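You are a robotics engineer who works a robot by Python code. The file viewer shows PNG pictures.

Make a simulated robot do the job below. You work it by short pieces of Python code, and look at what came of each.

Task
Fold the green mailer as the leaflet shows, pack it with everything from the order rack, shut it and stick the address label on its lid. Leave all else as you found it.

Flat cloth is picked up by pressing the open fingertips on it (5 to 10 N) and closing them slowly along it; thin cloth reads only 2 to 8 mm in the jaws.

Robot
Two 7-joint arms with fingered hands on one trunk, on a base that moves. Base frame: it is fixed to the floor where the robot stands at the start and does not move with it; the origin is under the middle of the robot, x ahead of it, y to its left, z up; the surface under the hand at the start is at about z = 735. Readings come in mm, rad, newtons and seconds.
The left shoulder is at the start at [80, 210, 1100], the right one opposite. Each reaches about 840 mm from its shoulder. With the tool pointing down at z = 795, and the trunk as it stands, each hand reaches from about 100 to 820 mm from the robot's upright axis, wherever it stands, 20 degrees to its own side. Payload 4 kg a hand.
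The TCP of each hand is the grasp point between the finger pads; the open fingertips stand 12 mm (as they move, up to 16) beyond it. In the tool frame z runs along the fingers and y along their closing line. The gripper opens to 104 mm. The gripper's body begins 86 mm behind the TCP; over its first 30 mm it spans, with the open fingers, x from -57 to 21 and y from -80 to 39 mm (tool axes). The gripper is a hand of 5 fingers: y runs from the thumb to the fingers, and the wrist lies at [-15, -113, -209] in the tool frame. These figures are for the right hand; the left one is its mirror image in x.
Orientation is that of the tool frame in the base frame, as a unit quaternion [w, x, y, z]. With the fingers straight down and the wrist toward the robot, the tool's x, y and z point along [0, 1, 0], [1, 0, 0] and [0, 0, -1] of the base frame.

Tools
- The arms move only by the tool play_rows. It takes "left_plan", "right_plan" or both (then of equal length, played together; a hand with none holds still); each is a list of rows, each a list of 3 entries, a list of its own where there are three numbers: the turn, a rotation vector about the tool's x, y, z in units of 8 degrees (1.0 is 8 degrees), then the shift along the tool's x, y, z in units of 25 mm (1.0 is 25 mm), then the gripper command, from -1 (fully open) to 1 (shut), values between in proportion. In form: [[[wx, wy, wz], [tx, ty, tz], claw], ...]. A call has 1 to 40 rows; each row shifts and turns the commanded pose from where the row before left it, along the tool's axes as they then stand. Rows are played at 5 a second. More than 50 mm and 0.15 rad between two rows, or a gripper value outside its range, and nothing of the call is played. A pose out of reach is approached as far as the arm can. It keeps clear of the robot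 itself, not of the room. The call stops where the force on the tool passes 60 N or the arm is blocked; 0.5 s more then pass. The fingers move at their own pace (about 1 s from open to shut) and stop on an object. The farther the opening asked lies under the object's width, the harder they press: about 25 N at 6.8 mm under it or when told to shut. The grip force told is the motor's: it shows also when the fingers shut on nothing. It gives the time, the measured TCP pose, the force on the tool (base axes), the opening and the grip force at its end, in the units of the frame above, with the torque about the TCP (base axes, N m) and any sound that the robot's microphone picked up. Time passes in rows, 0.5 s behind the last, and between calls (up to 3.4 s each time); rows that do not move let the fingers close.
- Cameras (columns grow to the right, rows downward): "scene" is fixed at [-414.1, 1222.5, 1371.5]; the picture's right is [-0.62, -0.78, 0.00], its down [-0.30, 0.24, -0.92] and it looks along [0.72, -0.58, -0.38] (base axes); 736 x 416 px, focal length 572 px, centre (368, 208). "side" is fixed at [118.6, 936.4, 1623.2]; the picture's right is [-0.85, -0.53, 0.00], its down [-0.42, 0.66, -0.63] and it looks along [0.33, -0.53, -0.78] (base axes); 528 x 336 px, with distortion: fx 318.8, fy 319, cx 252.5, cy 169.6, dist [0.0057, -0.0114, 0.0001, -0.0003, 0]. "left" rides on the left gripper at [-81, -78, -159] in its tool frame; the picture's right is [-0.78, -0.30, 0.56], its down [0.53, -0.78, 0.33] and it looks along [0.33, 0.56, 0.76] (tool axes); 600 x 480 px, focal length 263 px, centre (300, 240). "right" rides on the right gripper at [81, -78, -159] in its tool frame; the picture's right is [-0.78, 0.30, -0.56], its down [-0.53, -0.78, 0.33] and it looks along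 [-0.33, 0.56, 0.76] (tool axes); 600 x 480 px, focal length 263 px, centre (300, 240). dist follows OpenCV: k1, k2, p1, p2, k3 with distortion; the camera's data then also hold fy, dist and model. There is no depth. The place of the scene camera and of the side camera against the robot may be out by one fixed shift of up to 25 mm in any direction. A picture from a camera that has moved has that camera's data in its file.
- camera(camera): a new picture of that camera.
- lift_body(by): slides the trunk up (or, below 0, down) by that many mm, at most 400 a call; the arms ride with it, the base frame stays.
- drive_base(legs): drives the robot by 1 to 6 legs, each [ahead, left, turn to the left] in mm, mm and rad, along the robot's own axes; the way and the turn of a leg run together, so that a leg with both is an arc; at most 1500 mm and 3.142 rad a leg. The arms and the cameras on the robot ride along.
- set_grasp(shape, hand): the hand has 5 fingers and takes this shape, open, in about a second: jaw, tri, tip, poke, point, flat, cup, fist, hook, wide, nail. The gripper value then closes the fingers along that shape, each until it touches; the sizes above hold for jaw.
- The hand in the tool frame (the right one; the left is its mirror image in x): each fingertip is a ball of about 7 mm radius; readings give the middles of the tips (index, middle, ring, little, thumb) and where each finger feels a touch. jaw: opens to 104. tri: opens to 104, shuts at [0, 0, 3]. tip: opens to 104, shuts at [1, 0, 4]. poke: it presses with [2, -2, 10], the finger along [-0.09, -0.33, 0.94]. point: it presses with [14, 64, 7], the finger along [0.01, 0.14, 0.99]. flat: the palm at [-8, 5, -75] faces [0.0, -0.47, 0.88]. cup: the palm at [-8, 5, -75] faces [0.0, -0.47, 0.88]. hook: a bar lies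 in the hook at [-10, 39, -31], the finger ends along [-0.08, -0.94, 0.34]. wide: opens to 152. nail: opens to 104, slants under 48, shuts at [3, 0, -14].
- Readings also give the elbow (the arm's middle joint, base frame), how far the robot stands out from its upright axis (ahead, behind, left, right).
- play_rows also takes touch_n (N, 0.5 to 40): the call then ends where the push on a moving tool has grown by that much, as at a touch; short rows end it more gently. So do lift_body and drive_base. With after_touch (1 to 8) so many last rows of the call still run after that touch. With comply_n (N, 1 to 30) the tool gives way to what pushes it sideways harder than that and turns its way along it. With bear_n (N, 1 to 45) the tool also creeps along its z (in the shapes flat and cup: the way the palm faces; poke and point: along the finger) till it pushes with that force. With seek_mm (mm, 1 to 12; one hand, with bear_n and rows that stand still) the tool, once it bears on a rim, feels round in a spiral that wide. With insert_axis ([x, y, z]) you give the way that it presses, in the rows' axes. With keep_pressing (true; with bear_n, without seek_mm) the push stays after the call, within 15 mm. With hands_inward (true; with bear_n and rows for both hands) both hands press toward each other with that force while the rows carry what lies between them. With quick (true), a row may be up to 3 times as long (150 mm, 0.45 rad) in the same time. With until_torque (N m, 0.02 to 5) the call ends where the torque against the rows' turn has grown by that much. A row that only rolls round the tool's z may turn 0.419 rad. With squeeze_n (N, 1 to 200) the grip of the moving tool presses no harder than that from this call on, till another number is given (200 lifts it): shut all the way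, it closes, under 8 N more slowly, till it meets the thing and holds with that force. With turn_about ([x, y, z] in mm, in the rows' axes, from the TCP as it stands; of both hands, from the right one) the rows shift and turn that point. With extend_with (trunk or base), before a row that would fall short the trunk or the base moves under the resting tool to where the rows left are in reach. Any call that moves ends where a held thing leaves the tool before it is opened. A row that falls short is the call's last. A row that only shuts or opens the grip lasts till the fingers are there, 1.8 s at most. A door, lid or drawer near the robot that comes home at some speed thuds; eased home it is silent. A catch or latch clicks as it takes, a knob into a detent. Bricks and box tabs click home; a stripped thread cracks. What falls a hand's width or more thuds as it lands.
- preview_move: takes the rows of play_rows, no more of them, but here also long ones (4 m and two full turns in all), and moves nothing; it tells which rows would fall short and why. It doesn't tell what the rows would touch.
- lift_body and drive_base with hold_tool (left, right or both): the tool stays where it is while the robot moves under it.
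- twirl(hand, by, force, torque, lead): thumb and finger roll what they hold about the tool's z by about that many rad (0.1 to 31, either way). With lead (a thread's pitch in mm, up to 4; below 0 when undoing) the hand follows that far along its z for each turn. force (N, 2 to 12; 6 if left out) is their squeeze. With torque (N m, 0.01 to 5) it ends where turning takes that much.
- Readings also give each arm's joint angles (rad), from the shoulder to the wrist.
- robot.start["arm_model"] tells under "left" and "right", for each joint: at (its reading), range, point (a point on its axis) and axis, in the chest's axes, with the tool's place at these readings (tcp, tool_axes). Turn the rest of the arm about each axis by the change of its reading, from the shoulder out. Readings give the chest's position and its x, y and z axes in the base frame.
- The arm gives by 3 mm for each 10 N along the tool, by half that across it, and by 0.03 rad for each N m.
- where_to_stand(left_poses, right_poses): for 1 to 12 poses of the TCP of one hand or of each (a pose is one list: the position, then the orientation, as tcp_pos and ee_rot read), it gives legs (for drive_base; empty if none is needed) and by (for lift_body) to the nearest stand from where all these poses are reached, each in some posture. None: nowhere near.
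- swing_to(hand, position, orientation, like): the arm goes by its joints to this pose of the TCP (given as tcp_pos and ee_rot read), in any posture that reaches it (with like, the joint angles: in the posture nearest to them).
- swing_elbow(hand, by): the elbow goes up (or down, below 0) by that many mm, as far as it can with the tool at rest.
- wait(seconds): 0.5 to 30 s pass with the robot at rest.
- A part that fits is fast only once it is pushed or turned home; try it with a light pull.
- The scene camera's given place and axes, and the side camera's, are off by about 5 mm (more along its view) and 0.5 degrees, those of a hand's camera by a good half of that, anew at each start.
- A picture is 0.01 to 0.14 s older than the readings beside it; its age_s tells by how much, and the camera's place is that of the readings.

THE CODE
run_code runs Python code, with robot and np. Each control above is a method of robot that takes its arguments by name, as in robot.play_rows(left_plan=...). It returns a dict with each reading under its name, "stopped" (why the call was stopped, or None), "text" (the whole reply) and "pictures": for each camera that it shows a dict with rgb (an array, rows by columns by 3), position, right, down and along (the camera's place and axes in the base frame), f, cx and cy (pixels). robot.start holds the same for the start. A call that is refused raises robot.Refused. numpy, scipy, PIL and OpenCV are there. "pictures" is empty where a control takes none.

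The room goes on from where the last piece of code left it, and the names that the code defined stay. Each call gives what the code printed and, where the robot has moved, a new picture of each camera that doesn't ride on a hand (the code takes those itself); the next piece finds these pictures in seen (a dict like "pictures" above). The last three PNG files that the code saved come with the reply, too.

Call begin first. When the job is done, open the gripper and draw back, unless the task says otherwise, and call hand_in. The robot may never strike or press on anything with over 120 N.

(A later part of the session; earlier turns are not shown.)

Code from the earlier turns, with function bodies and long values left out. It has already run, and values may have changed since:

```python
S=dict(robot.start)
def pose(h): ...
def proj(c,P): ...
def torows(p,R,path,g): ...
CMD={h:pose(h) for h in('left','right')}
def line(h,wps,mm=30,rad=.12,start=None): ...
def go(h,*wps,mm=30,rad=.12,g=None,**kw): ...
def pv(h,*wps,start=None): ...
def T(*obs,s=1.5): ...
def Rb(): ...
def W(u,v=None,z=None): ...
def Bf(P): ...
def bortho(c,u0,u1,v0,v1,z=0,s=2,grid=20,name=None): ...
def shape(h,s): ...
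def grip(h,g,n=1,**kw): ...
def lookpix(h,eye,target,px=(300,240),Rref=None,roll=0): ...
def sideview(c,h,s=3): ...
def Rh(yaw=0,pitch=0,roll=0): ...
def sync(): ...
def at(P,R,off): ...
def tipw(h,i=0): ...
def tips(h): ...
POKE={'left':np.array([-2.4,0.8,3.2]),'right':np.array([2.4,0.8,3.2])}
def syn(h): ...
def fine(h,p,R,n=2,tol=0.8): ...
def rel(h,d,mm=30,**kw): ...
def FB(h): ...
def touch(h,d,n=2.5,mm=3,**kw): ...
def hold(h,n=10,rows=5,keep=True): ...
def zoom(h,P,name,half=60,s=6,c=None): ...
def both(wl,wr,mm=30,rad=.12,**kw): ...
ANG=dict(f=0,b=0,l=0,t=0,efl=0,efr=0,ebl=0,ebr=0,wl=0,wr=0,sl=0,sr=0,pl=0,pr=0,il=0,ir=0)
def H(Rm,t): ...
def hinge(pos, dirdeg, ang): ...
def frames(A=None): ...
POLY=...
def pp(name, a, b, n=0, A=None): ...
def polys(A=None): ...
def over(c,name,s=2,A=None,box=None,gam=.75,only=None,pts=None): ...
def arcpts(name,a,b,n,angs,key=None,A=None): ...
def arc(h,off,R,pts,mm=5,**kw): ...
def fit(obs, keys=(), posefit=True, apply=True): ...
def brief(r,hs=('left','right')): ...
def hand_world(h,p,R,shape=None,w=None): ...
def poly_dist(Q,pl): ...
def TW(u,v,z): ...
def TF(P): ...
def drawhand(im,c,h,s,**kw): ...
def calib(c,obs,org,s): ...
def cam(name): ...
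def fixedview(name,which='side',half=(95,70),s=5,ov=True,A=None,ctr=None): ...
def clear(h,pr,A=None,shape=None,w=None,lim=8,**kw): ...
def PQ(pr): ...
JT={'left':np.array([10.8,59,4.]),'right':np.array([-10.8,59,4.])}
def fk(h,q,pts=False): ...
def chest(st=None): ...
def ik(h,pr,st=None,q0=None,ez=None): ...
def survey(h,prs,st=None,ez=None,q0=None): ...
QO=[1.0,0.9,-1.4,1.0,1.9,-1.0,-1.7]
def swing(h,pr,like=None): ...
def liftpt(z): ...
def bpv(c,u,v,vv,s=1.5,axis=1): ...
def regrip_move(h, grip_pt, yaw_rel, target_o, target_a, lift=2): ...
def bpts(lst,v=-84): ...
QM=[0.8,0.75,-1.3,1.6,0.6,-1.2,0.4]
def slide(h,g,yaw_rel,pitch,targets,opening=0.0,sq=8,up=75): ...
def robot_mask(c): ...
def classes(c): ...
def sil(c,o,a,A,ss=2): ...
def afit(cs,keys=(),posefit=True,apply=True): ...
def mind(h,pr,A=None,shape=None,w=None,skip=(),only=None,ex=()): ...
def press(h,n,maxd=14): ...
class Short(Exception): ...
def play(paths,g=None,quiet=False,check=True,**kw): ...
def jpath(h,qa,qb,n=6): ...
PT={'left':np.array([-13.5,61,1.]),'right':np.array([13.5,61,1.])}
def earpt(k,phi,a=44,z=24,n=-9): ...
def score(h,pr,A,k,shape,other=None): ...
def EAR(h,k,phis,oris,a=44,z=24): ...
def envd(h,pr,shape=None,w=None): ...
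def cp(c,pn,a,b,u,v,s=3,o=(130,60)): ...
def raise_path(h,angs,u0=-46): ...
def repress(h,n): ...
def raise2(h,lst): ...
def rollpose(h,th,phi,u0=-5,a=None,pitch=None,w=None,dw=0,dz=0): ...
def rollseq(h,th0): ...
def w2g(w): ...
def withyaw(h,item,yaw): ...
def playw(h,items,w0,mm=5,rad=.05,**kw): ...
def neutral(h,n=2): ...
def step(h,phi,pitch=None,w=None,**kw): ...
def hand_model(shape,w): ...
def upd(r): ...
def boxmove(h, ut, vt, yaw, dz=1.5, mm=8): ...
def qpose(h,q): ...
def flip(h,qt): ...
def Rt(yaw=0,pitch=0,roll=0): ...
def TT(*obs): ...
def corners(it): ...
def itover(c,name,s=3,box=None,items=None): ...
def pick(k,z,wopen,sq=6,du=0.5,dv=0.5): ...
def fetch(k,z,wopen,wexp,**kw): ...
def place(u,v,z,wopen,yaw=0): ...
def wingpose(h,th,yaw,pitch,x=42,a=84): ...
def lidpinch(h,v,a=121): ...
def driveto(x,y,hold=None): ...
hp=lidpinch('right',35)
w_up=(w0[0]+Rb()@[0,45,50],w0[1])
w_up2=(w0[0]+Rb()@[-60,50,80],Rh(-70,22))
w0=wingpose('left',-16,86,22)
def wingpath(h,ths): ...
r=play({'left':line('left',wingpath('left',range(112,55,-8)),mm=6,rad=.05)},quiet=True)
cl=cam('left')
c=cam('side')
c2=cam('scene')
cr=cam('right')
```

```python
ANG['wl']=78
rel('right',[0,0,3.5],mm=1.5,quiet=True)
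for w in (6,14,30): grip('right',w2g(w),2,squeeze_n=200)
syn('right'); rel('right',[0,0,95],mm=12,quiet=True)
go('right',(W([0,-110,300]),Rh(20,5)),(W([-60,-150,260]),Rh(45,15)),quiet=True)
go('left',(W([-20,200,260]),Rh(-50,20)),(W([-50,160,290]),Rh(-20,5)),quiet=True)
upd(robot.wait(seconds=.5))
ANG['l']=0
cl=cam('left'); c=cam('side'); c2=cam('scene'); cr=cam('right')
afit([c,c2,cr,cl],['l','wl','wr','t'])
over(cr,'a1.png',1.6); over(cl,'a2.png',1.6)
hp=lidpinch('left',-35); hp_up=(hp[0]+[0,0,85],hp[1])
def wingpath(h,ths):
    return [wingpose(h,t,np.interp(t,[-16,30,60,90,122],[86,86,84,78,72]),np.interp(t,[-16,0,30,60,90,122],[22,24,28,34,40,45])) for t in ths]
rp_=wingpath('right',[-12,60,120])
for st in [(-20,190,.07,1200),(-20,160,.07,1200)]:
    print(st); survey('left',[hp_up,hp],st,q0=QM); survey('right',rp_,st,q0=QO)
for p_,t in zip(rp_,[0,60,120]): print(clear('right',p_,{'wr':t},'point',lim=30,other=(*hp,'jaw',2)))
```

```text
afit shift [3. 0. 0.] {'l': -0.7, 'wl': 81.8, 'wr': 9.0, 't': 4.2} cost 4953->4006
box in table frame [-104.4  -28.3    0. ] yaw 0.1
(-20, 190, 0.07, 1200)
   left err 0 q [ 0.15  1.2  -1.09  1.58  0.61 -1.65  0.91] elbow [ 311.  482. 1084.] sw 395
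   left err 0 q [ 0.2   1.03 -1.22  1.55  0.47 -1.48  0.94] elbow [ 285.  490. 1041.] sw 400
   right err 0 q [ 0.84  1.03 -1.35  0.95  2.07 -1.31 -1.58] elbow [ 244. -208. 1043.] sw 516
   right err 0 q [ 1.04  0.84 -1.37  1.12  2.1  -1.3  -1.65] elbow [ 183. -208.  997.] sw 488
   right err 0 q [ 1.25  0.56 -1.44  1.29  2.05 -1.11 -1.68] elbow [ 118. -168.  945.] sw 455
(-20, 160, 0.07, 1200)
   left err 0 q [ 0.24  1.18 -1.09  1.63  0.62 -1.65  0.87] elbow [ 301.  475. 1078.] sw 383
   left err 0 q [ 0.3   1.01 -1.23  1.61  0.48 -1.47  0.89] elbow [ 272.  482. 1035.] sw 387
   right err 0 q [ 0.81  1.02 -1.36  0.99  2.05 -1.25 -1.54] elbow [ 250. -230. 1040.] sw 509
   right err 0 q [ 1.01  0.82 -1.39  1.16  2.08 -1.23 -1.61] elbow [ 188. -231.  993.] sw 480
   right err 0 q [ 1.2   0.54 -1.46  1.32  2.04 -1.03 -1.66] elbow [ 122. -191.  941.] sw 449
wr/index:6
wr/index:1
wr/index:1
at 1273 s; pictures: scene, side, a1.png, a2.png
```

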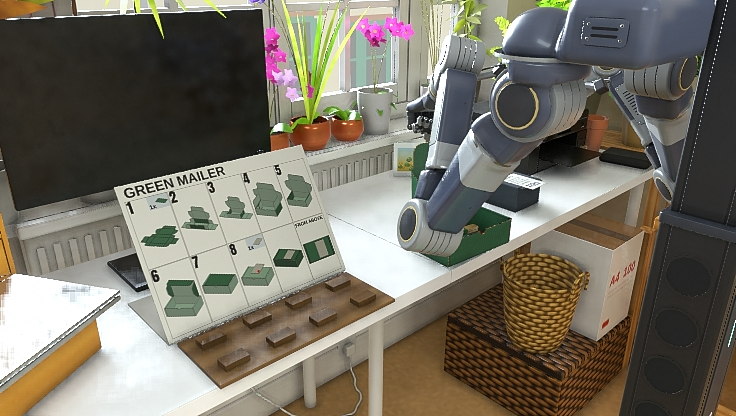

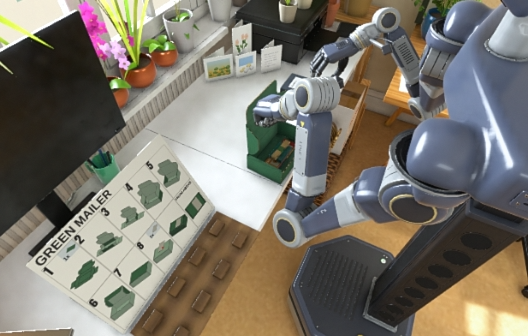

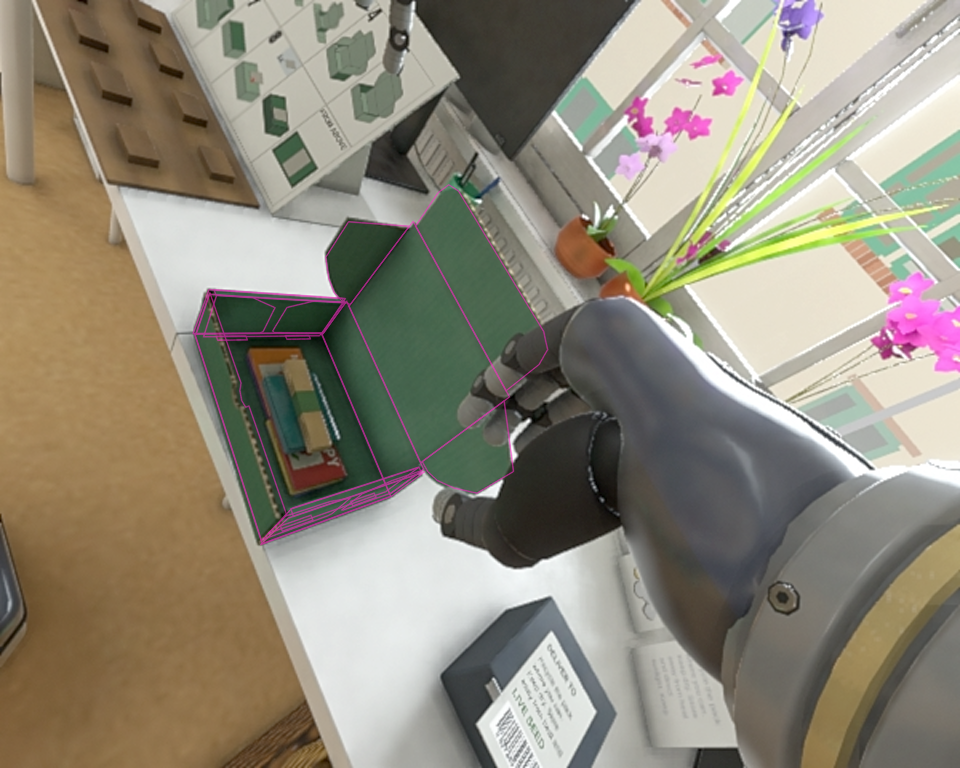

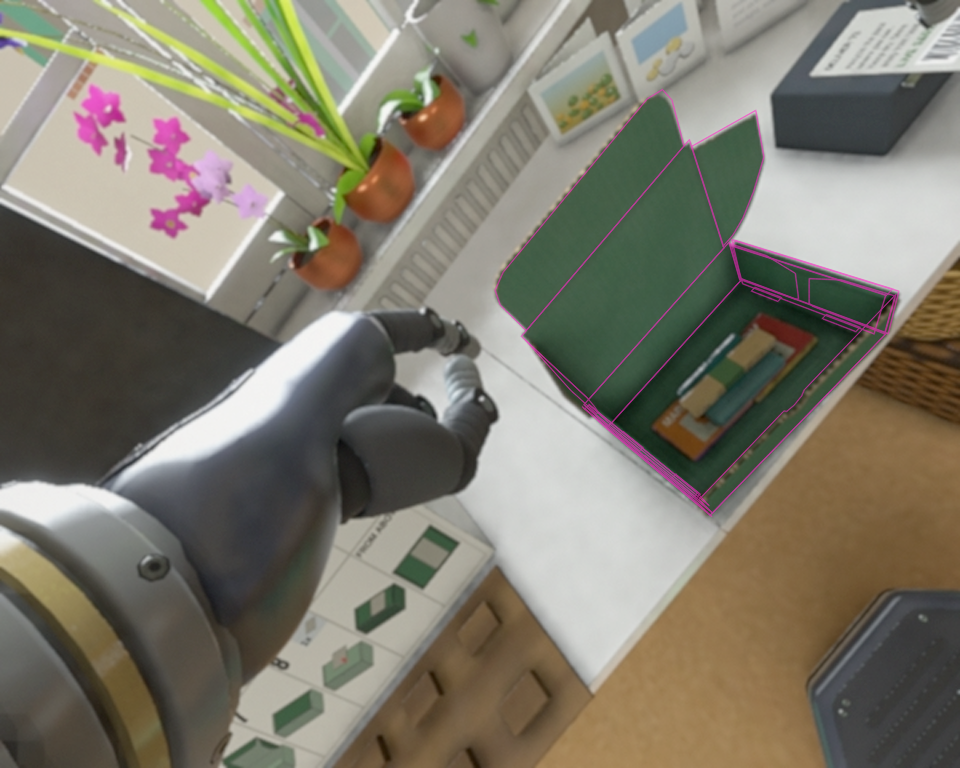

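```python
print(S['right_elbow'],S['left_elbow'])
assert S['right_elbow'][2]>900
shape('left','jaw'); grip('left',w2g(30),3); shape('right','point')
driveto(-20,200)
go('left',(W([30,-10,300]),Rh(-8,0)),(hp_up[0]+[0,0,5],hp[1]),quiet=True)
upd(robot.wait(seconds=.5))
cl=cam('left'); c=cam('side'); c2=cam('scene'); cr=cam('right')
afit([c,c2,cr,cl],['t'])
hp=lidpinch('left',-35)
fine('left',hp[0]+[0,0,80],hp[1])
r=go('left',hp,mm=8,touch_n=2.5,quiet=True); fine('left',*hp,n=1); tips('left')
r=grip('left',1.0,5,squeeze_n=22); brief(r,['left']); syn('left')
rel('left',[0,0,-3.5],mm=1,quiet=True); print(FB('left'))
w0=wingpose('right',-22,90,25); w_up=(w0[0]+Rb()@[0,-45,50],w0[1]); w_up2=(w0[0]+Rb()@[-60,-70,80],Rh(70,22))
for p_ in (w_up2,w_up,w0): print(clear('right',p_,None,'point',lim=40,other=(*hp,'jaw',2)))
pv('right',w_up2,w_up,w0)
go('right',w_up2,w_up,mm=25); upd(robot.wait(seconds=.5))
cl=cam('left'); c=cam('side'); c2=cam('scene'); cr=cam('right')
afit([c,c2,cr,cl],['l','wr'])
over(cr,'a1.png',1.6); over(cl,'a2.png',1.6); tips('right')
```

```text
[57.5, -44.2, 951.1] [209.2, 562.3, 952.8]
[-19.1, 196.7, 0.082] [-15.5, 194.4, 1199.6] None
afit shift [-0.4  0.  -0.4] {'t': 0.9} cost 4960->4787
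box in table frame [-104.7  -28.3    0. ] yaw -0.3
left tips B: [[94.8, -44.4, 186.0], [96.5, -27.2, 185.4], [98.9, -11.3, 189.5], [103.4, 4.3, 202.2], [50.3, -33.1, 186.8]] elbow [229.6, 409.3, 963.4] q [-0.157, 0.709, -0.593, 1.56, 0.049, -1.593, 0.56]
t=1290 stop= | left F=[0.0, -0.1, -0.1] w=0.1 ff=21.9
  | left_touch: [[-4.3, 0.6, 4.0], [10.3, -2.0, 2.1], [24.9, -4.8, 0.1], -, [-0.5, -2.7, 1.6]]
[ 1.3 -0.8  6.5]


wr/index:21 l/index:36
7 every row is in reach
t=1293 stop= | right F=[0.2, 0.2, 0.5] w=0.0 ff=0.1
  | left_touch: [[-6.6, 0.6, 4.2], [8.7, -1.4, 3.4], [25.6, -4.8, 0.0], -, [0.2, -2.7, 1.9]]
  err right [-2.7  1.8  0.9] [-0.003  0.001  0.002]
afit shift [-4.5 -6.   4.4] {'l': -0.4, 'wr': 8.2} cost 10610->5303
box in table frame [-109.7  -34.     0. ] yaw 4.1
right tips B: [[83.2, -181.1, 198.4], [101.7, -270.8, 220.6], [115.1, -275.4, 224.2], [127.0, -279.3, 228.2], [78.4, -220.1, 209.1]] elbow [251.7, -182.7, 1029.4] q [0.808, 1.0, -0.929, 0.867, 1.82, -1.642, -1.573]
at 1294 s; pictures: scene, side, a1.png, a2.png
```

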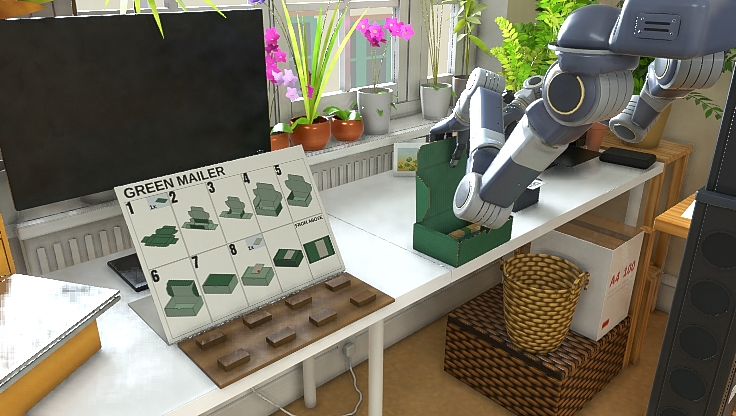

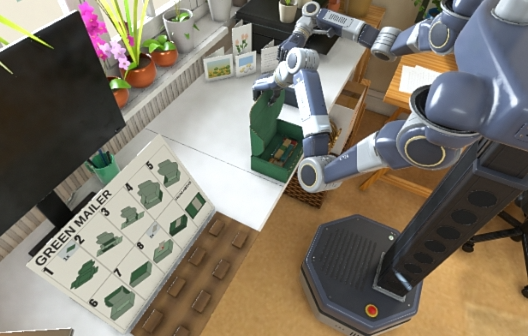

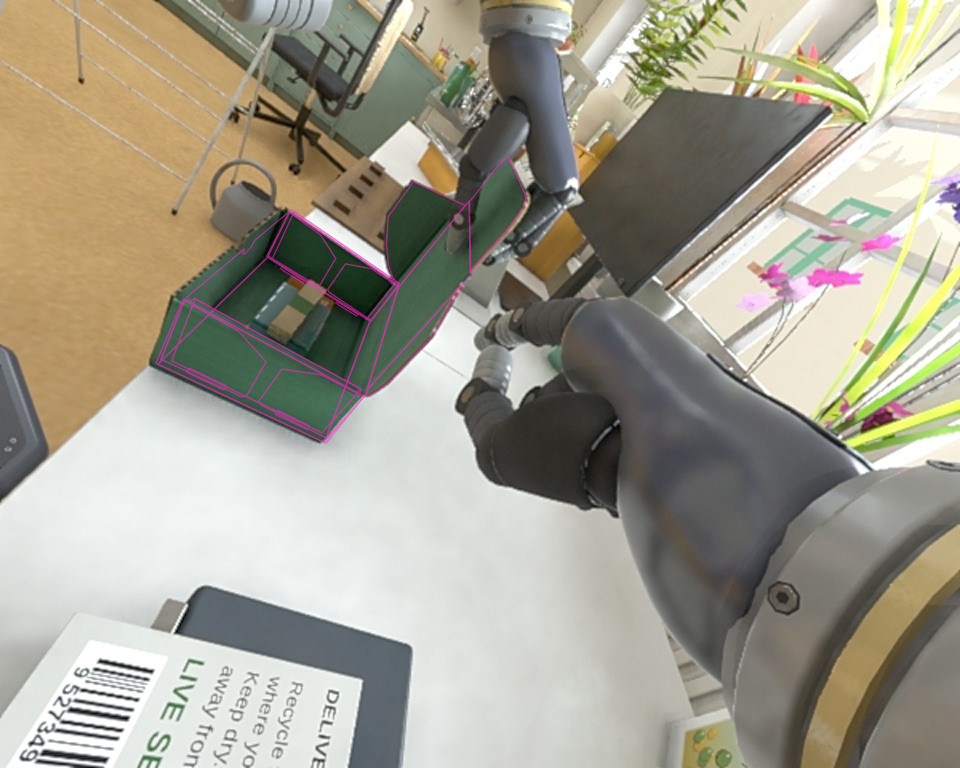

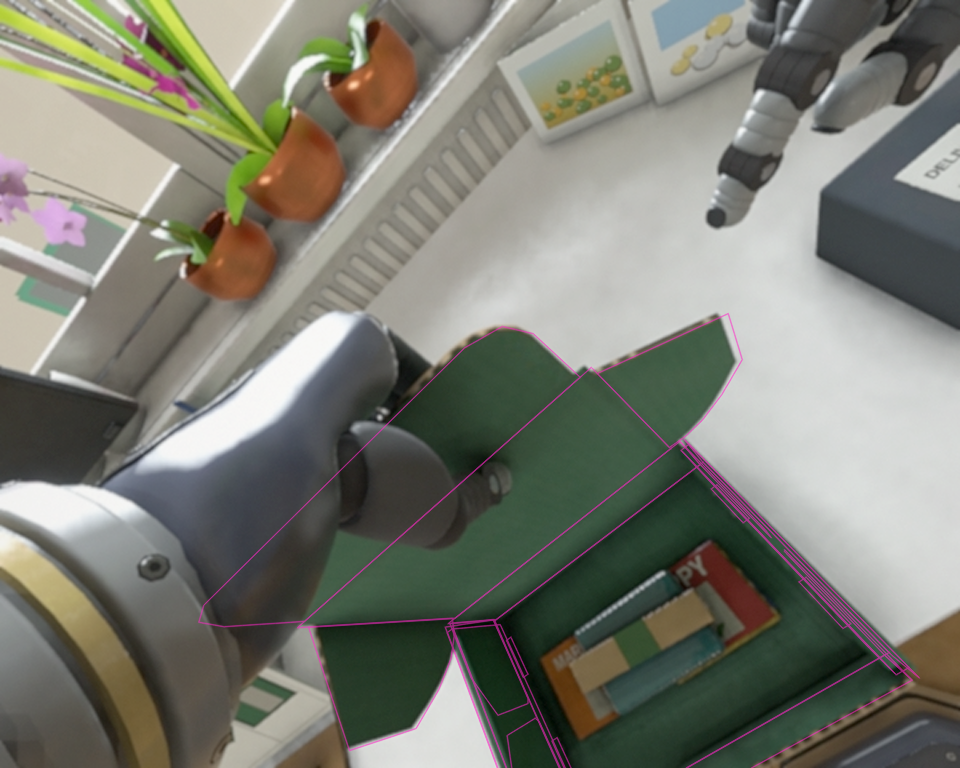

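```python
w0=wingpose('right',-12,86,22)
go('right',w0,mm=10,quiet=True); fine('right',*w0,n=1); tips('right')
r=play({'right':line('right',wingpath('right',range(-4,73,8)),mm=4,rad=.04)}); print(FB('left'))
ANG['wr']=68
cl=cam('left'); c=cam('side'); c2=cam('scene'); cr=cam('right')
afit([c,c2,cr,cl],['wr'])
r=play({'right':line('right',wingpath('right',list(range(76,117,8))+[121]),mm=4,rad=.04)}); print(FB('left'))
ANG['wr']=121
cl=cam('left'); over(cl,'a1.png',1.6)
r=play({'right':line('right',wingpath('right',range(112,55,-8)),mm=6,rad=.05)},quiet=True)
rel('right',[0,-30,10],quiet=True); upd(robot.wait(seconds=.5))
ANG['wr']=80
cl=cam('left'); over(cl,'a2.png',1.6)
```

```text
right tips B: [[88.8, -138.1, 149.6], [108.0, -226.6, 175.9], [121.5, -230.9, 179.7], [133.4, -234.5, 183.8], [84.4, -176.6, 162.1]] elbow [257.2, -164.1, 1012.0] q [0.737, 0.941, -0.983, 0.862, 1.768, -1.524, -1.595]
t=1300 stop= | right F=[1.1, -3.3, -0.6] w=0.0 ff=0.1
  | left_touch: [[-5.7, -0.8, 3.0], [10.1, -2.0, 2.8], [26.9, -2.8, -0.3], [43.3, -2.2, -12.7], [1.4, -4.3, 3.2]]
  | right_touch: [[20.1, 68.7, 5.2], -, -, -, -]
  err right [ 1.7 -2.7 -0.4] [-0.011 -0.002  0.002]
[-0.9 -0.1  5.4]
afit shift [-2.3  9.7 -7.9] {'wr': 52.6} cost 17416->8254
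box in table frame [-112.   -24.3    0. ] yaw -3.8
t=1305 stop= | right F=[-0.6, -2.8, -0.2] w=96.1 ff=0.2
  | left_touch: [[-7.9, -1.4, 2.8], [10.2, -1.3, 3.1], [27.2, -3.5, -0.7], [42.0, -3.7, -12.4], [-0.5, -4.1, 3.5]]
  | right_touch: [[10.0, 69.0, 5.3], -, -, -, -]
  err right [ 2.4 -1.3 -1. ] [-0.004 -0.003  0.006]
[-0.3  1.1  4. ]
at 1311 s; pictures: scene, side, a1.png, a2.png
```

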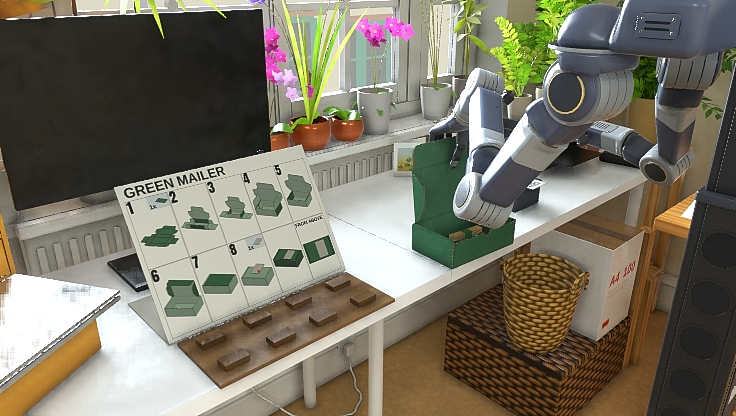

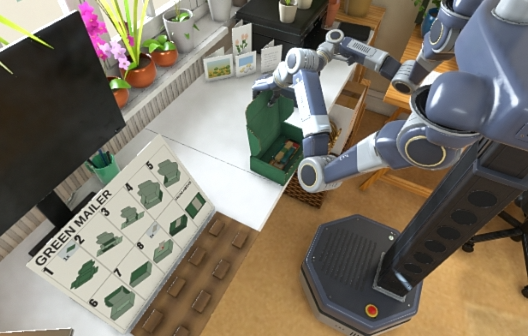

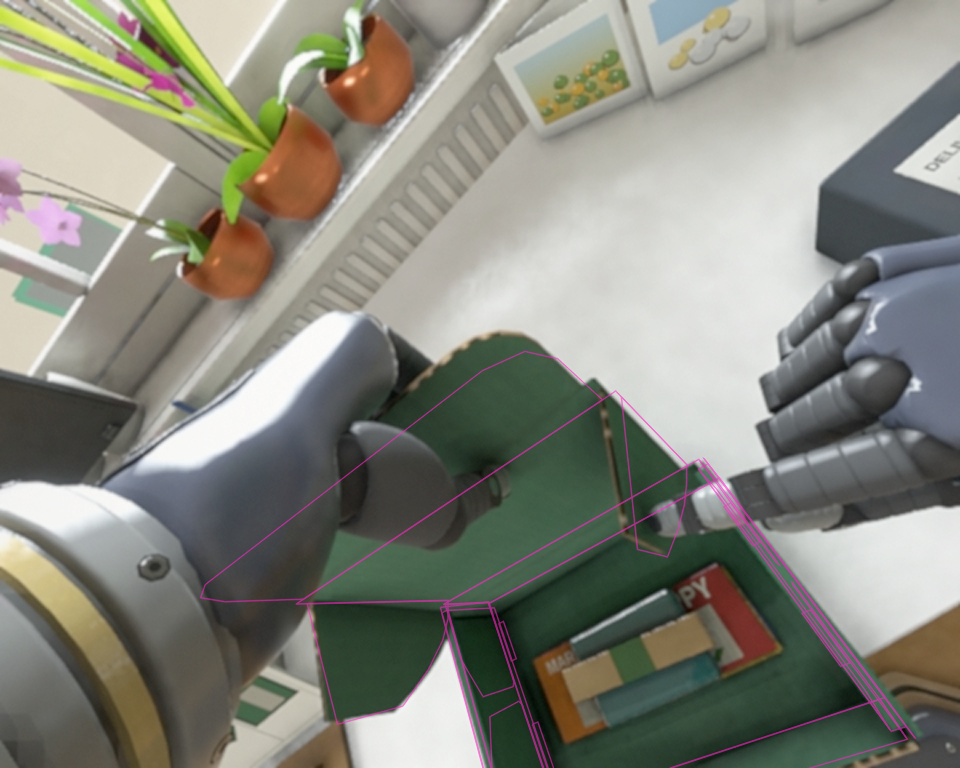

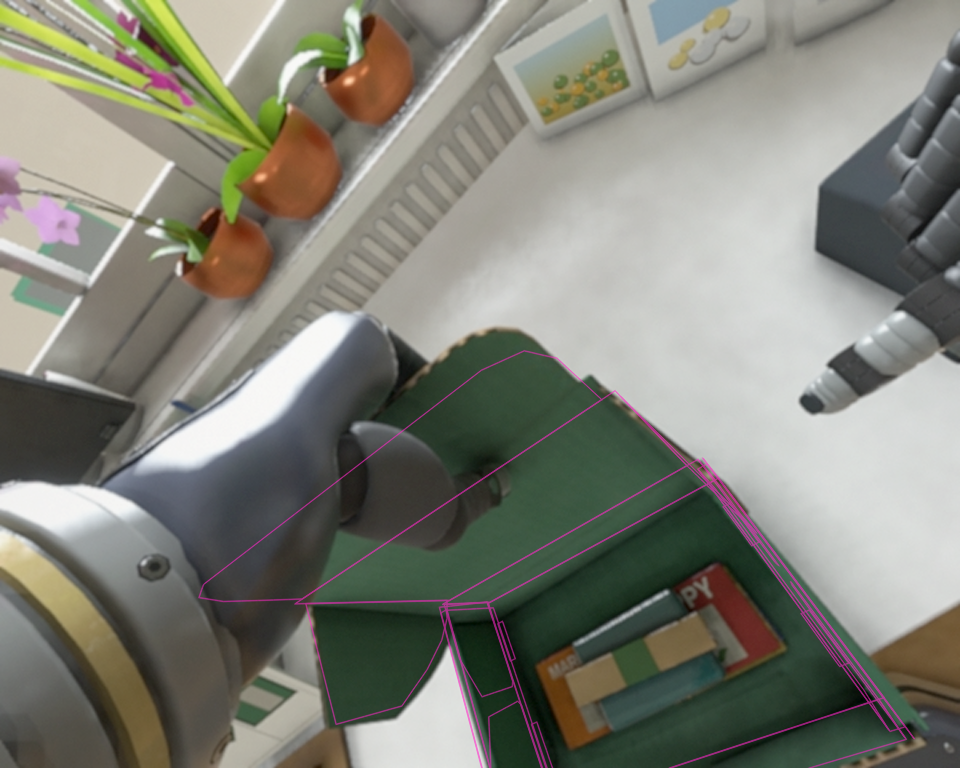

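```python
rel('left',[0,0,3],mm=1.5,quiet=True)
for w in (6,14,30): grip('left',w2g(w),2,squeeze_n=200)
syn('left'); rel('left',[0,0,95],mm=12,quiet=True)
go('left',(W([-20,20,300]),Rh(-5,0)),quiet=True)
upd(robot.wait(seconds=.5))
ANG.update(l=0,t=0,wr=75)
cl=cam('left'); c=cam('side'); c2=cam('scene'); cr=cam('right')
afit([c,c2,cr,cl],['l','wr','t']); afit([c,c2,cr,cl],['l','wl','wr','t'])
over(cr,'a1.png',1.6); over(cl,'a2.png',1.6)
```

```text
afit shift [ 3.  -4.5  5.2] {'l': -0.4, 'wr': 81.4, 't': -2.6} cost 7713->4398
box in table frame [-109.6  -29.1    0. ] yaw 1.4
afit shift [0. 0. 0.] {'l': -0.4, 'wl': 83.3, 'wr': 81.4, 't': -1.5} cost 4377->4346
box in table frame [-109.6  -29.1    0. ] yaw 1.4
at 1318 s; pictures: scene, side, a1.png, a2.png
```

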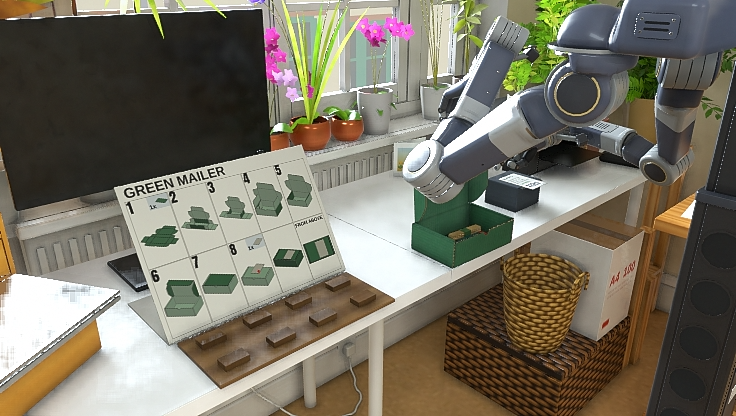

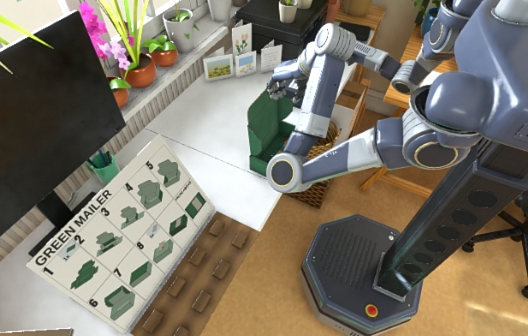

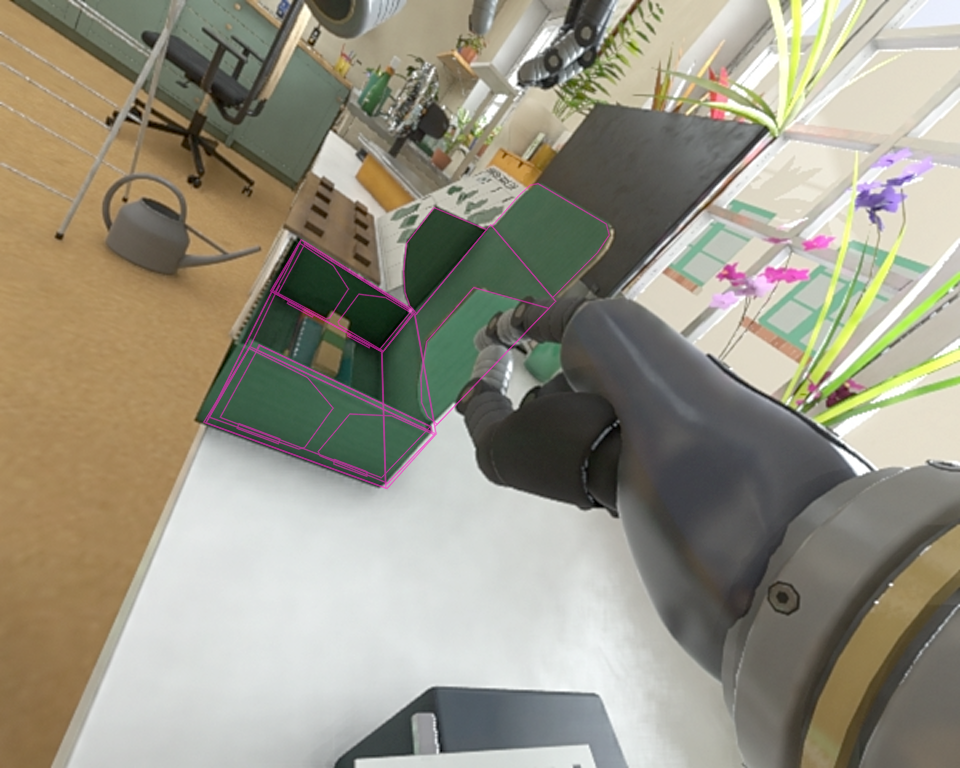

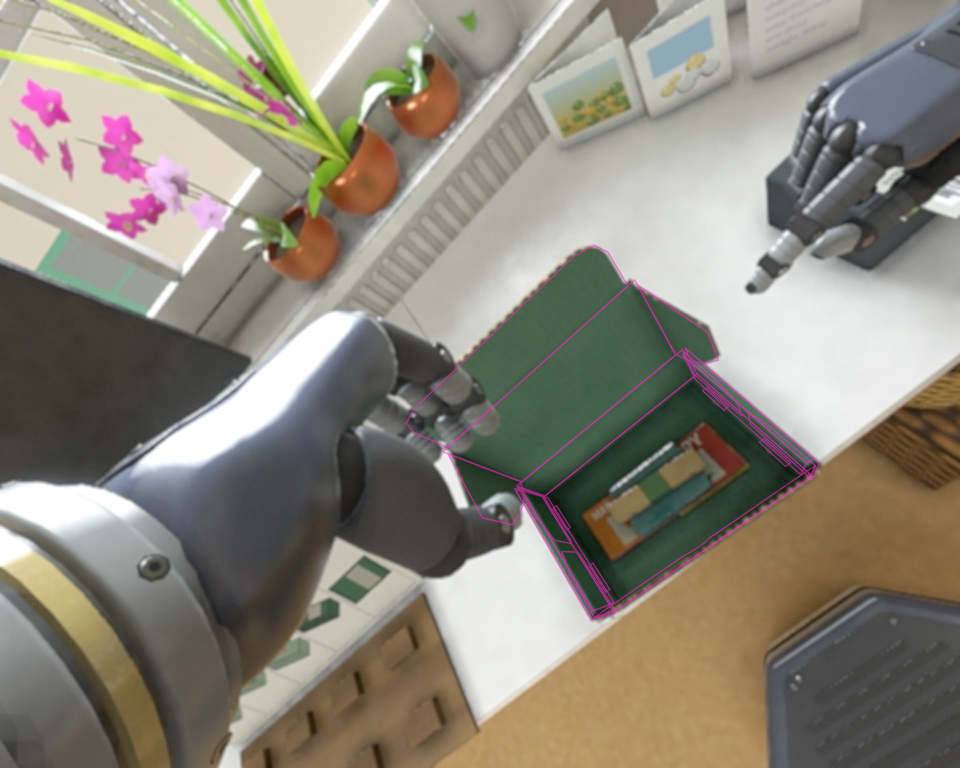

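```python
ANG['t']=0
def backstop(v=-35,u=77.5,z=46): return at(W([u,v,z]),Rh(86,28,12),PT['right'])
def tuckpose(l,t,pitch,v=-30,a=44): return at(W(pp('t',a,v,0,{'l':l,'t':t})),Rh(0,pitch),[0,0,3.5])
TS=[(0,0,0),(3,2,10),(0,15,20),(-3,30,32),(-4,45,43),(-4,60,54),(-3,75,66),(-2,90,76),(0,102,83)]
bs=backstop()
print(clear('right',bs,{'l':-10},'point',lim=25))
for l,t,p in TS: pr=tuckpose(l,t,p); print(l,t,np.round(Bf(pr[0])),clear('left',pr,{'l':l,'t':t},'tri',2,lim=15,other=(*bs,'point',0)))
for st in [(-20,200,.08,1200),(-10,200,.08,1150),(0,200,.08,1130)]:
    print(st); survey('right',[bs],st,q0=QO); survey('left',[tuckpose(*TS[i]) for i in (0,4,8)]+[(W([45,-30,215]),Rh(0,0)),(W([-50,-30,100]),Rh(0,35))],st,q0=S['left_joint angles'])
```

```text
b/thumb:-2 ebr/thumb:-1 sr/thumb:-0 l/thumb:3 ir/thumb:4 wr/index:6 STAND/wrist:9 pr/thumb:10 LABEL/wrist:14
0 0 [ 75. -30. 243.] t/index:-0
3 2 [ 64. -30. 243.] t/index:-1
0 15 [ 62. -30. 242.] t/index:-1
-3 30 [ 60. -30. 238.] t/index:-1
-4 45 [ 52. -30. 232.] t/index:-0
-4 60 [ 44. -30. 223.] t/middle:-1
-3 75 [ 36. -30. 211.] t/middle:-1
-2 90 [ 31. -30. 199.] t/middle:-1
0 102 [ 27. -30. 188.] t/middle:-1
(-20, 200, 0.08, 1200)
   right err 0 q [ 0.3   0.94 -1.18  0.23  2.19 -1.45 -1.89] elbow [ 305.  -74. 1017.] sw 591
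   left err 0 q [ 0.02  1.02 -0.96  1.55  0.34 -1.73  0.93] elbow [ 289.  456. 1034.] sw 400
   left err 0 q [ 0.29  0.85 -1.7   1.84 -0.54 -1.53  1.48] elbow [ 249.  515. 1005.] sw 331
   left err 0 q [ 0.11  0.77 -2.13  1.28 -1.21 -1.88  2.09] elbow [253. 472. 993.] sw 457
   left err 0 q [ 0.13  1.03 -1.18  1.66  0.41 -1.69  1.1 ] elbow [ 288.  485. 1041.] sw 376
   left err 0 q [ 0.19  0.84 -2.15  1.77 -0.48 -1.76  1.93] elbow [ 260.  492. 1008.] sw 350
(-10, 200, 0.08, 1150)
   right err 0 q [ 0.53  0.93 -1.29  0.64  2.16 -1.37 -1.67] elbow [ 292. -125.  967.] sw 557
   left err 0 q [-0.01  1.12 -0.9   1.59  0.4  -1.85  0.93] elbow [ 316.  449. 1009.] sw 393
   left err 0 q [ 0.23  0.95 -1.61  1.95 -0.43 -1.65  1.4 ] elbow [280. 509. 977.] sw 304
   left err 0 q [ 0.13  0.89 -2.17  1.49 -1.15 -1.94  1.96] elbow [285. 480. 971.] sw 413
   left err 0 q [ 0.08  1.11 -1.08  1.7   0.47 -1.83  1.08] elbow [ 312.  474. 1009.] sw 366
   left err 0 q [ 0.16  0.91 -2.09  1.92 -0.41 -1.88  1.85] elbow [285. 489. 975.] sw 311
(0, 200, 0.08, 1130)
   right err 0 q [ 0.62  0.93 -1.33  0.79  2.14 -1.34 -1.58] elbow [ 292. -142.  948.] sw 538
   left err 0 q [-0.02  1.16 -0.87  1.61  0.43 -1.91  0.94] elbow [332. 446. 999.] sw 386
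   left err 0 q [ 0.2   1.   -1.58  2.   -0.38 -1.72  1.38] elbow [300. 505. 970.] sw 291
   left err 0 q [ 0.11  0.95 -2.19  1.58 -1.12 -1.99  1.91] elbow [306. 478. 966.] sw 394
   left err 0 q [ 0.07  1.15 -1.05  1.73  0.51 -1.89  1.1 ] elbow [ 328.  472. 1001.] sw 358
   left err 0 q [ 0.13  0.94 -2.06  1.99 -0.38 -1.95  1.83] elbow [302. 482. 961.] sw 294
at 1318 s; pictures: none, as the robot has not moved
```

```python
def mindist(h,pr,A,shape,w=0,ex=('index',)):
    lb,P,r=hand_world(h,*pr,shape,w); Pb=Bf(P); tipi=np.linalg.norm(Pb-Bf(pr[0]+pr[1]@OFF[shape][h]),axis=1)<14; best=(99,'','')
    for k,Fm in frames(A).items():
        d=poly_dist((Pb-Fm[:3,3])@Fm[:3,:3],POLY[k])-r-1; d[tipi]=99; i=d.argmin()
        if d[i]<best[0]: best=(round(float(d[i]),1),k,str(lb[i]))
    return best
OFF={'point':PT,'poke':POKE}
for sh in ('poke','point'):
  for v in (-45,-65):
    for y,p,ro in [(90,10,18),(90,25,20),(80,15,22),(100,25,15),(90,35,25),(70,10,25),(100,35,15)]:
        pr=at(W([77.5,v,46]),Rh(y,p,ro),OFF[sh]['right'])
        q,e,P=ik('right',pr,(-20,200,.08,1180),QO)
        print(sh,v,y,p,ro,mindist('right',pr,{'l':-8},sh),'sw %.0f e %.0f'%(np.linalg.norm(P[5]-P[1]),e),q.round(1),[s for s in clear('right',pr,None,sh,lim=25).split() if s[0].isupper()])
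```

```text
poke -45 90 10 18 (2.1, 'l', 'thumb') sw 567 e 0 [ 0.3  1.1 -1.4  0.5  2.  -1.4 -1.4] []
poke -45 90 25 20 (2.6, 'b', 'index') sw 592 e 0 [ 0.2  1.  -1.2  0.2  2.2 -1.6 -1.7] []
poke -45 80 15 22 (-1.7, 'wr', 'thumb') sw 559 e 0 [ 0.4  1.  -1.4  0.6  2.1 -1.3 -1.3] []
poke -45 100 25 15 (0.1, 'l', 'index') sw 599 e 2 [ 0.   1.1 -1.2  0.   2.1 -1.7 -1.9] []
poke -45 90 35 25 (3.9, 'b', 'index') sw 599 e 17 [ 0.1  1.  -1.1  0.   2.2 -1.7 -1.8] []
poke -45 70 10 25 (-8.1, 'l', 'thumb') sw 541 e 0 [ 0.5  1.  -1.4  0.8  2.  -1.2 -1.1] []
poke -45 100 35 15 (1.5, 'l', 'index') sw 599 e 14 [ 0.1  1.1 -1.1  0.   2.2 -1.7 -2. ] []
poke -65 90 10 18 (2.1, 'l', 'thumb') sw 566 e 0 [ 0.3  1.1 -1.4  0.6  2.  -1.4 -1.4] []
poke -65 90 25 20 (2.6, 'b', 'index') sw 592 e 0 [ 0.2  1.1 -1.2  0.2  2.2 -1.6 -1.7] []
poke -65 80 15 22 (-0.5, 'l', 'thumb') sw 559 e 0 [ 0.4  1.  -1.4  0.6  2.1 -1.3 -1.3] []
poke -65 100 25 15 (0.1, 'l', 'index') sw 599 e 1 [ 0.1  1.1 -1.2  0.   2.1 -1.7 -1.9] []
poke -65 90 35 25 (3.9, 'b', 'index') sw 599 e 18 [ 0.1  1.  -1.1  0.   2.2 -1.7 -1.8] ['STAND/wrist:21']
poke -65 70 10 25 (-4.7, 'l', 'thumb') sw 541 e 0 [ 0.5  1.  -1.4  0.8  2.  -1.2 -1.1] []
poke -65 100 35 15 (1.5, 'l', 'index') sw 599 e 14 [ 0.1  1.1 -1.1  0.   2.2 -1.7 -2. ] []
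point -45 90 10 18 (3.0, 'l', 'thumb') sw 581 e 0 [ 0.3  1.1 -1.3  0.4  2.  -1.5 -1.5] []
point -45 90 25 20 (4.3, 'b', 'index') sw 599 e 12 [ 0.2  1.1 -1.2  0.   2.1 -1.6 -1.9] ['STAND/wrist:13']
point -45 80 15 22 (-2.8, 'b', 'thumb') sw 570 e 0 [ 0.4  1.  -1.3  0.5  2.1 -1.4 -1.5] []
point -45 100 25 15 (5.1, 'b', 'index') sw 599 e 22 [ 0.1  1.1 -1.2  0.   2.1 -1.6 -2. ] []
point -45 90 35 25 (5.6, 'b', 'index') sw 599 e 38 [ 0.2  1.  -1.1  0.   2.2 -1.7 -1.9] ['STAND/wrist:-6', 'LABEL/camera:18', 'TABLE/ring:20']
point -45 70 10 25 (-10.1, 'l', 'thumb') sw 539 e 0 [ 0.6  1.  -1.4  0.8  2.  -1.2 -1.2] []
point -45 100 35 15 (5.5, 'b', 'index') sw 599 e 38 [ 0.2  1.  -1.1  0.   2.1 -1.7 -2. ] ['STAND/wrist:8', 'LABEL/camera:16']
point -65 90 10 18 (3.6, 'wr', 'thumb') sw 582 e 0 [ 0.3  1.1 -1.4  0.4  2.  -1.5 -1.6] []
point -65 90 25 20 (4.3, 'b', 'index') sw 599 e 13 [ 0.2  1.1 -1.2  0.   2.1 -1.6 -1.9] ['STAND/wrist:5', 'LABEL/wrist:25']
point -65 80 15 22 (-1.3, 'b', 'thumb') sw 572 e 0 [ 0.5  1.  -1.3  0.5  2.1 -1.4 -1.5] []
point -65 100 25 15 (5.1, 'b', 'index') sw 599 e 23 [ 0.2  1.1 -1.2  0.   2.1 -1.7 -2. ] ['STAND/wrist:23']
point -65 90 35 25 (5.6, 'b', 'index') sw 599 e 39 [ 0.2  1.  -1.1  0.   2.2 -1.7 -1.9] ['STAND/wrist:-11', 'LABEL/camera:11', 'TABLE/ring:20']
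point -65 70 10 25 (-6.4, 'sr', 'thumb') sw 542 e 0 [ 0.6  1.  -1.4  0.8  2.  -1.3 -1.2] []
point -65 100 35 15 (5.5, 'b', 'index') sw 599 e 40 [ 0.2  1.  -1.1  0.   2.1 -1.7 -2.1] ['STAND/wrist:1', 'LABEL/camera:10']
at 1318 s; pictures: none, as the robot has not moved
```

```python
hs=at(W([-28,-106,75.5]),Rh(90,8,-2),JT['right'])
print(clear('right',hs,None,'jaw',100,lim=25),'|',clear('right',hs,{'l':66,'t':104,'wl':88,'wr':88},'jaw',100,lim=15))
for l,t,p in TS[::2]: pr=tuckpose(l,t,p); print(l,t,clear('left',pr,{'l':l,'t':t},'tri',2,lim=30,other=(*hs,'jaw',100)))
rel('right',[-50,-45,30],quiet=True); shape('right','jaw'); shape('left','tri'); grip('left',w2g(26),3)
up=(hs[0]+Rb()@[0,-15,50],hs[1])
pv('right',up,hs)
go('right',up,quiet=True); fine('right',hs[0]+[0,0,10],hs[1]); tips('right')
cl=cam('left'); c=cam('side'); c2=cam('scene'); cr=cam('right')
afit([c,c2,cr,cl],[]); tips('right')
over(cr,'a1.png',1.6); uv=proj(cl,W([-28,-106,70])); over(cl,'a2.png',5,None,(uv[0]-80,uv[1]-80,uv[0]+80,uv[1]+80))
```

```text
pr/middle:-0 sr/middle:-0 ir/middle:2 efr/index:4 wr/little:13 f/index:17 | wr/middle:-1 pr/middle:-0 sr/middle:-0 ir/middle:2 efr/index:4 l/ring:5 t/index:9
0 0 t/index:-0
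0 15 t/index:-1
-4 45 t/index:-0
-3 75 t/middle:-1
0 102 t/middle:-1
4 every row is in reach
right tips B: [[-45.1, -110.1, 86.5], [-28.6, -105.2, 87.3], [-13.6, -104.6, 91.1], [2.2, -110.9, 110.6], [-39.4, -223.3, 73.3]] elbow [123.1, -144.6, 933.3] q [1.215, 0.517, -1.288, 1.635, 1.262, -1.546, -1.319]
afit shift [ 0.8 -1.5  0.4] {} cost 4465->4171
box in table frame [-108.9  -30.7    0. ] yaw 1.8
right tips B: [[-46.6, -108.3, 86.5], [-30.1, -103.5, 87.3], [-15.1, -103.0, 91.1], [0.6, -109.4, 110.6], [-41.7, -221.6, 73.3]] elbow [123.1, -144.6, 933.3] q [1.215, 0.517, -1.288, 1.635, 1.262, -1.546, -1.319]
at 1327 s; pictures: scene, side, a1.png, a2.png
```

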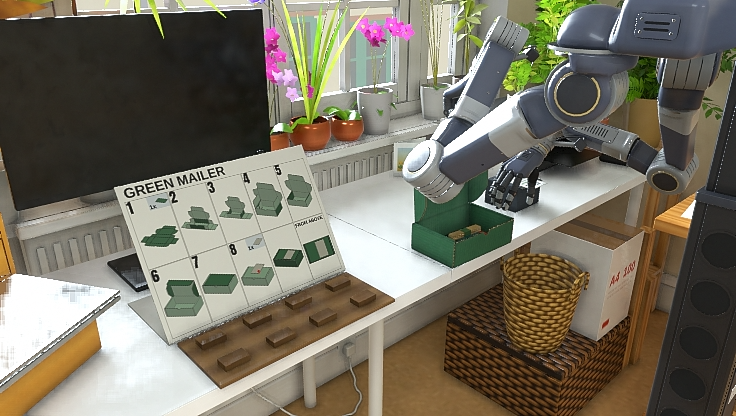

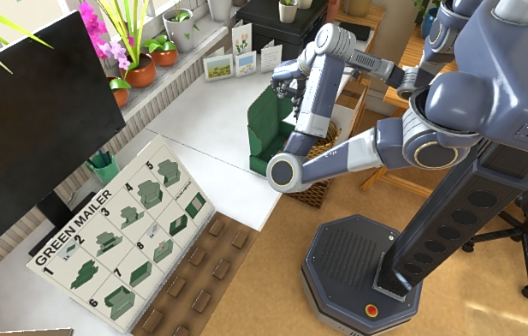

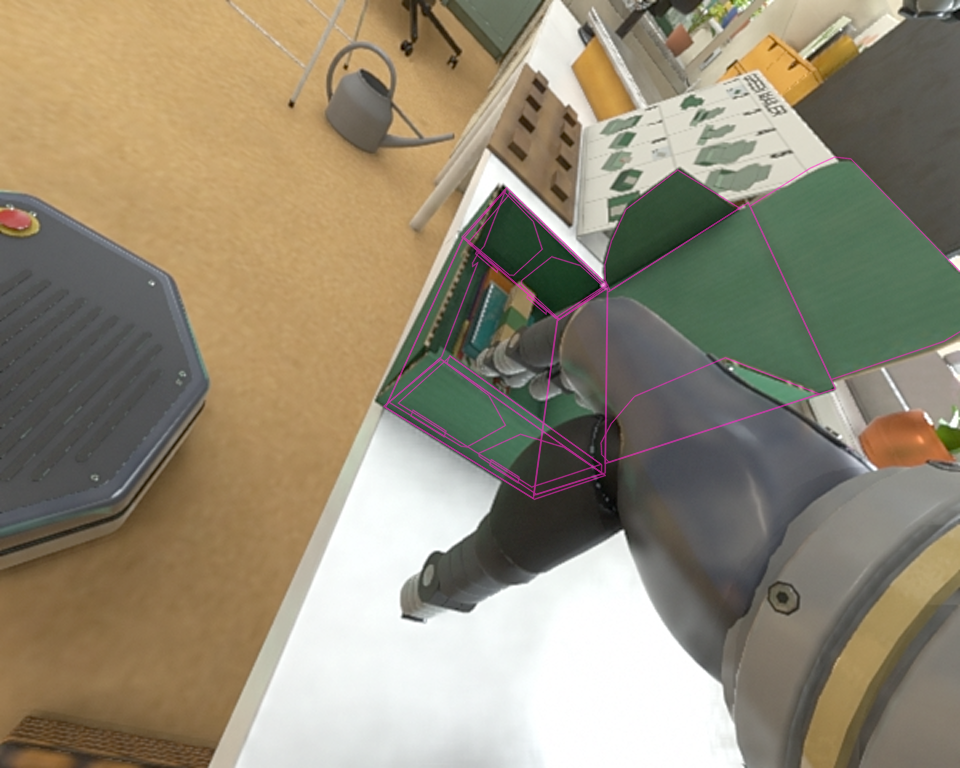

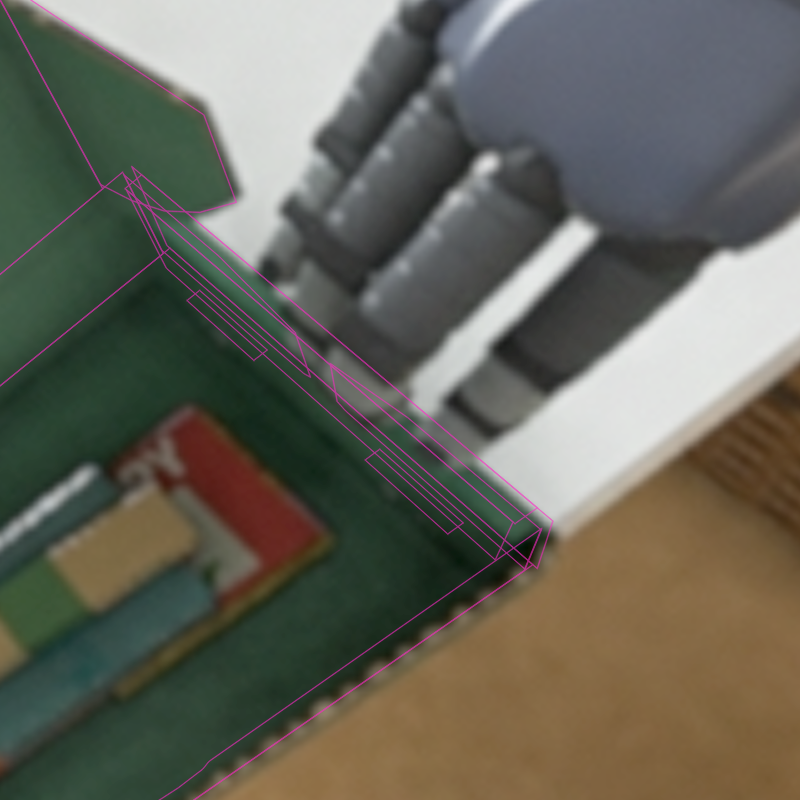

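```python
hs=at(W([-30,-105.3,75.5]),Rh(83,8,-2),JT['right'])
fine('right',hs[0]+[0,0,9],hs[1]); tips('right')
press('right',14); neutral('right'); tips('right'); print(S['right_touch'])
tp=tuckpose(0,0,0)
go('left',(tp[0]+[0,0,45],tp[1]),mm=20,quiet=True); fine('left',tp[0]+[0,0,35],tp[1])
go('left',tp,mm=6,quiet=True); fine('left',*tp,n=1); tips('left')
r=grip('left',1.0,5,squeeze_n=18); brief(r); tips('left'); syn('left')
path=line('left',[tuckpose(*x) for x in TS[1:]],mm=4,rad=.05); print(len(path))
print(robot.preview_move(left_plan=torows(*CMD['left'],path[:40],1.0))['text'].split('\n')[0])
cr=cam('right'); over(cr,'a1.png',1.6)
```

```text
right tips B: [[-47.6, -106.1, 84.5], [-30.6, -105.1, 85.1], [-15.7, -106.4, 88.8], [-0.7, -114.7, 108.3], [-56.4, -220.9, 71.2]] elbow [96.9, -126.7, 925.5] q [1.344, 0.429, -1.353, 1.714, 1.173, -1.524, -1.251]
t=1333 stop=stopped in row 7 (right hand): the force on the tool changed by as muc | right F=[-1.1, -0.4, 0.4] w=98.4 ff=0.1
  | right_touch: [-, [-11.6, 58.9, 10.0], -, -, -]
  err right [-1.5  1.4  4.5] [ 0.002 -0.     0.   ]
press right [ 0.2 -0.  13.2] depth 9.1 [ -47.1 -105.4   70.9]
neutral right [ 0.2 -0.  13.2]
right tips B: [[-47.1, -105.4, 70.9], [-29.1, -102.3, 73.5], [-14.9, -103.5, 77.0], [-0.2, -112.3, 96.4], [-55.7, -217.5, 56.1]] elbow [91.2, -118.9, 920.3] q [1.375, 0.393, -1.367, 1.676, 1.173, -1.506, -1.314]
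[[5.6, 52.5, 7.7], [-10.4, 56.5, 8.5], None, None, None]
left tips B: [[95.9, -37.9, 240.0], [96.6, -21.5, 240.2], [69.7, -4.6, 298.8], [68.2, 8.2, 305.5], [55.2, -28.6, 241.2]] elbow [294.4, 462.7, 1040.8] q [0.047, 1.038, -1.005, 1.569, 0.365, -1.726, 0.963]
t=1344 stop= | left F=[0.1, -2.1, 0.5] w=0.0 ff=17.8 | right F=[0.1, 1.8, 13.8] w=95.8 ff=0.1
  | left_touch: [[-8.1, 2.9, 4.0], [9.9, 2.9, 4.0], -, -, [1.4, -0.2, 2.2]]
  | right_touch: [[6.1, 53.6, 7.7], [-10.6, 58.0, 9.6], -, -, -]
left tips B: [[81.3, -38.1, 239.3], [81.7, -21.1, 238.6], [67.3, -6.2, 305.6], [66.5, 5.7, 311.3], [69.3, -30.5, 239.9]] elbow [294.4, 462.7, 1040.8] q [0.049, 1.038, -1.005, 1.569, 0.365, -1.726, 0.962]
33
every row is in reach
at 1345 s; pictures: scene, side, a1.png
```

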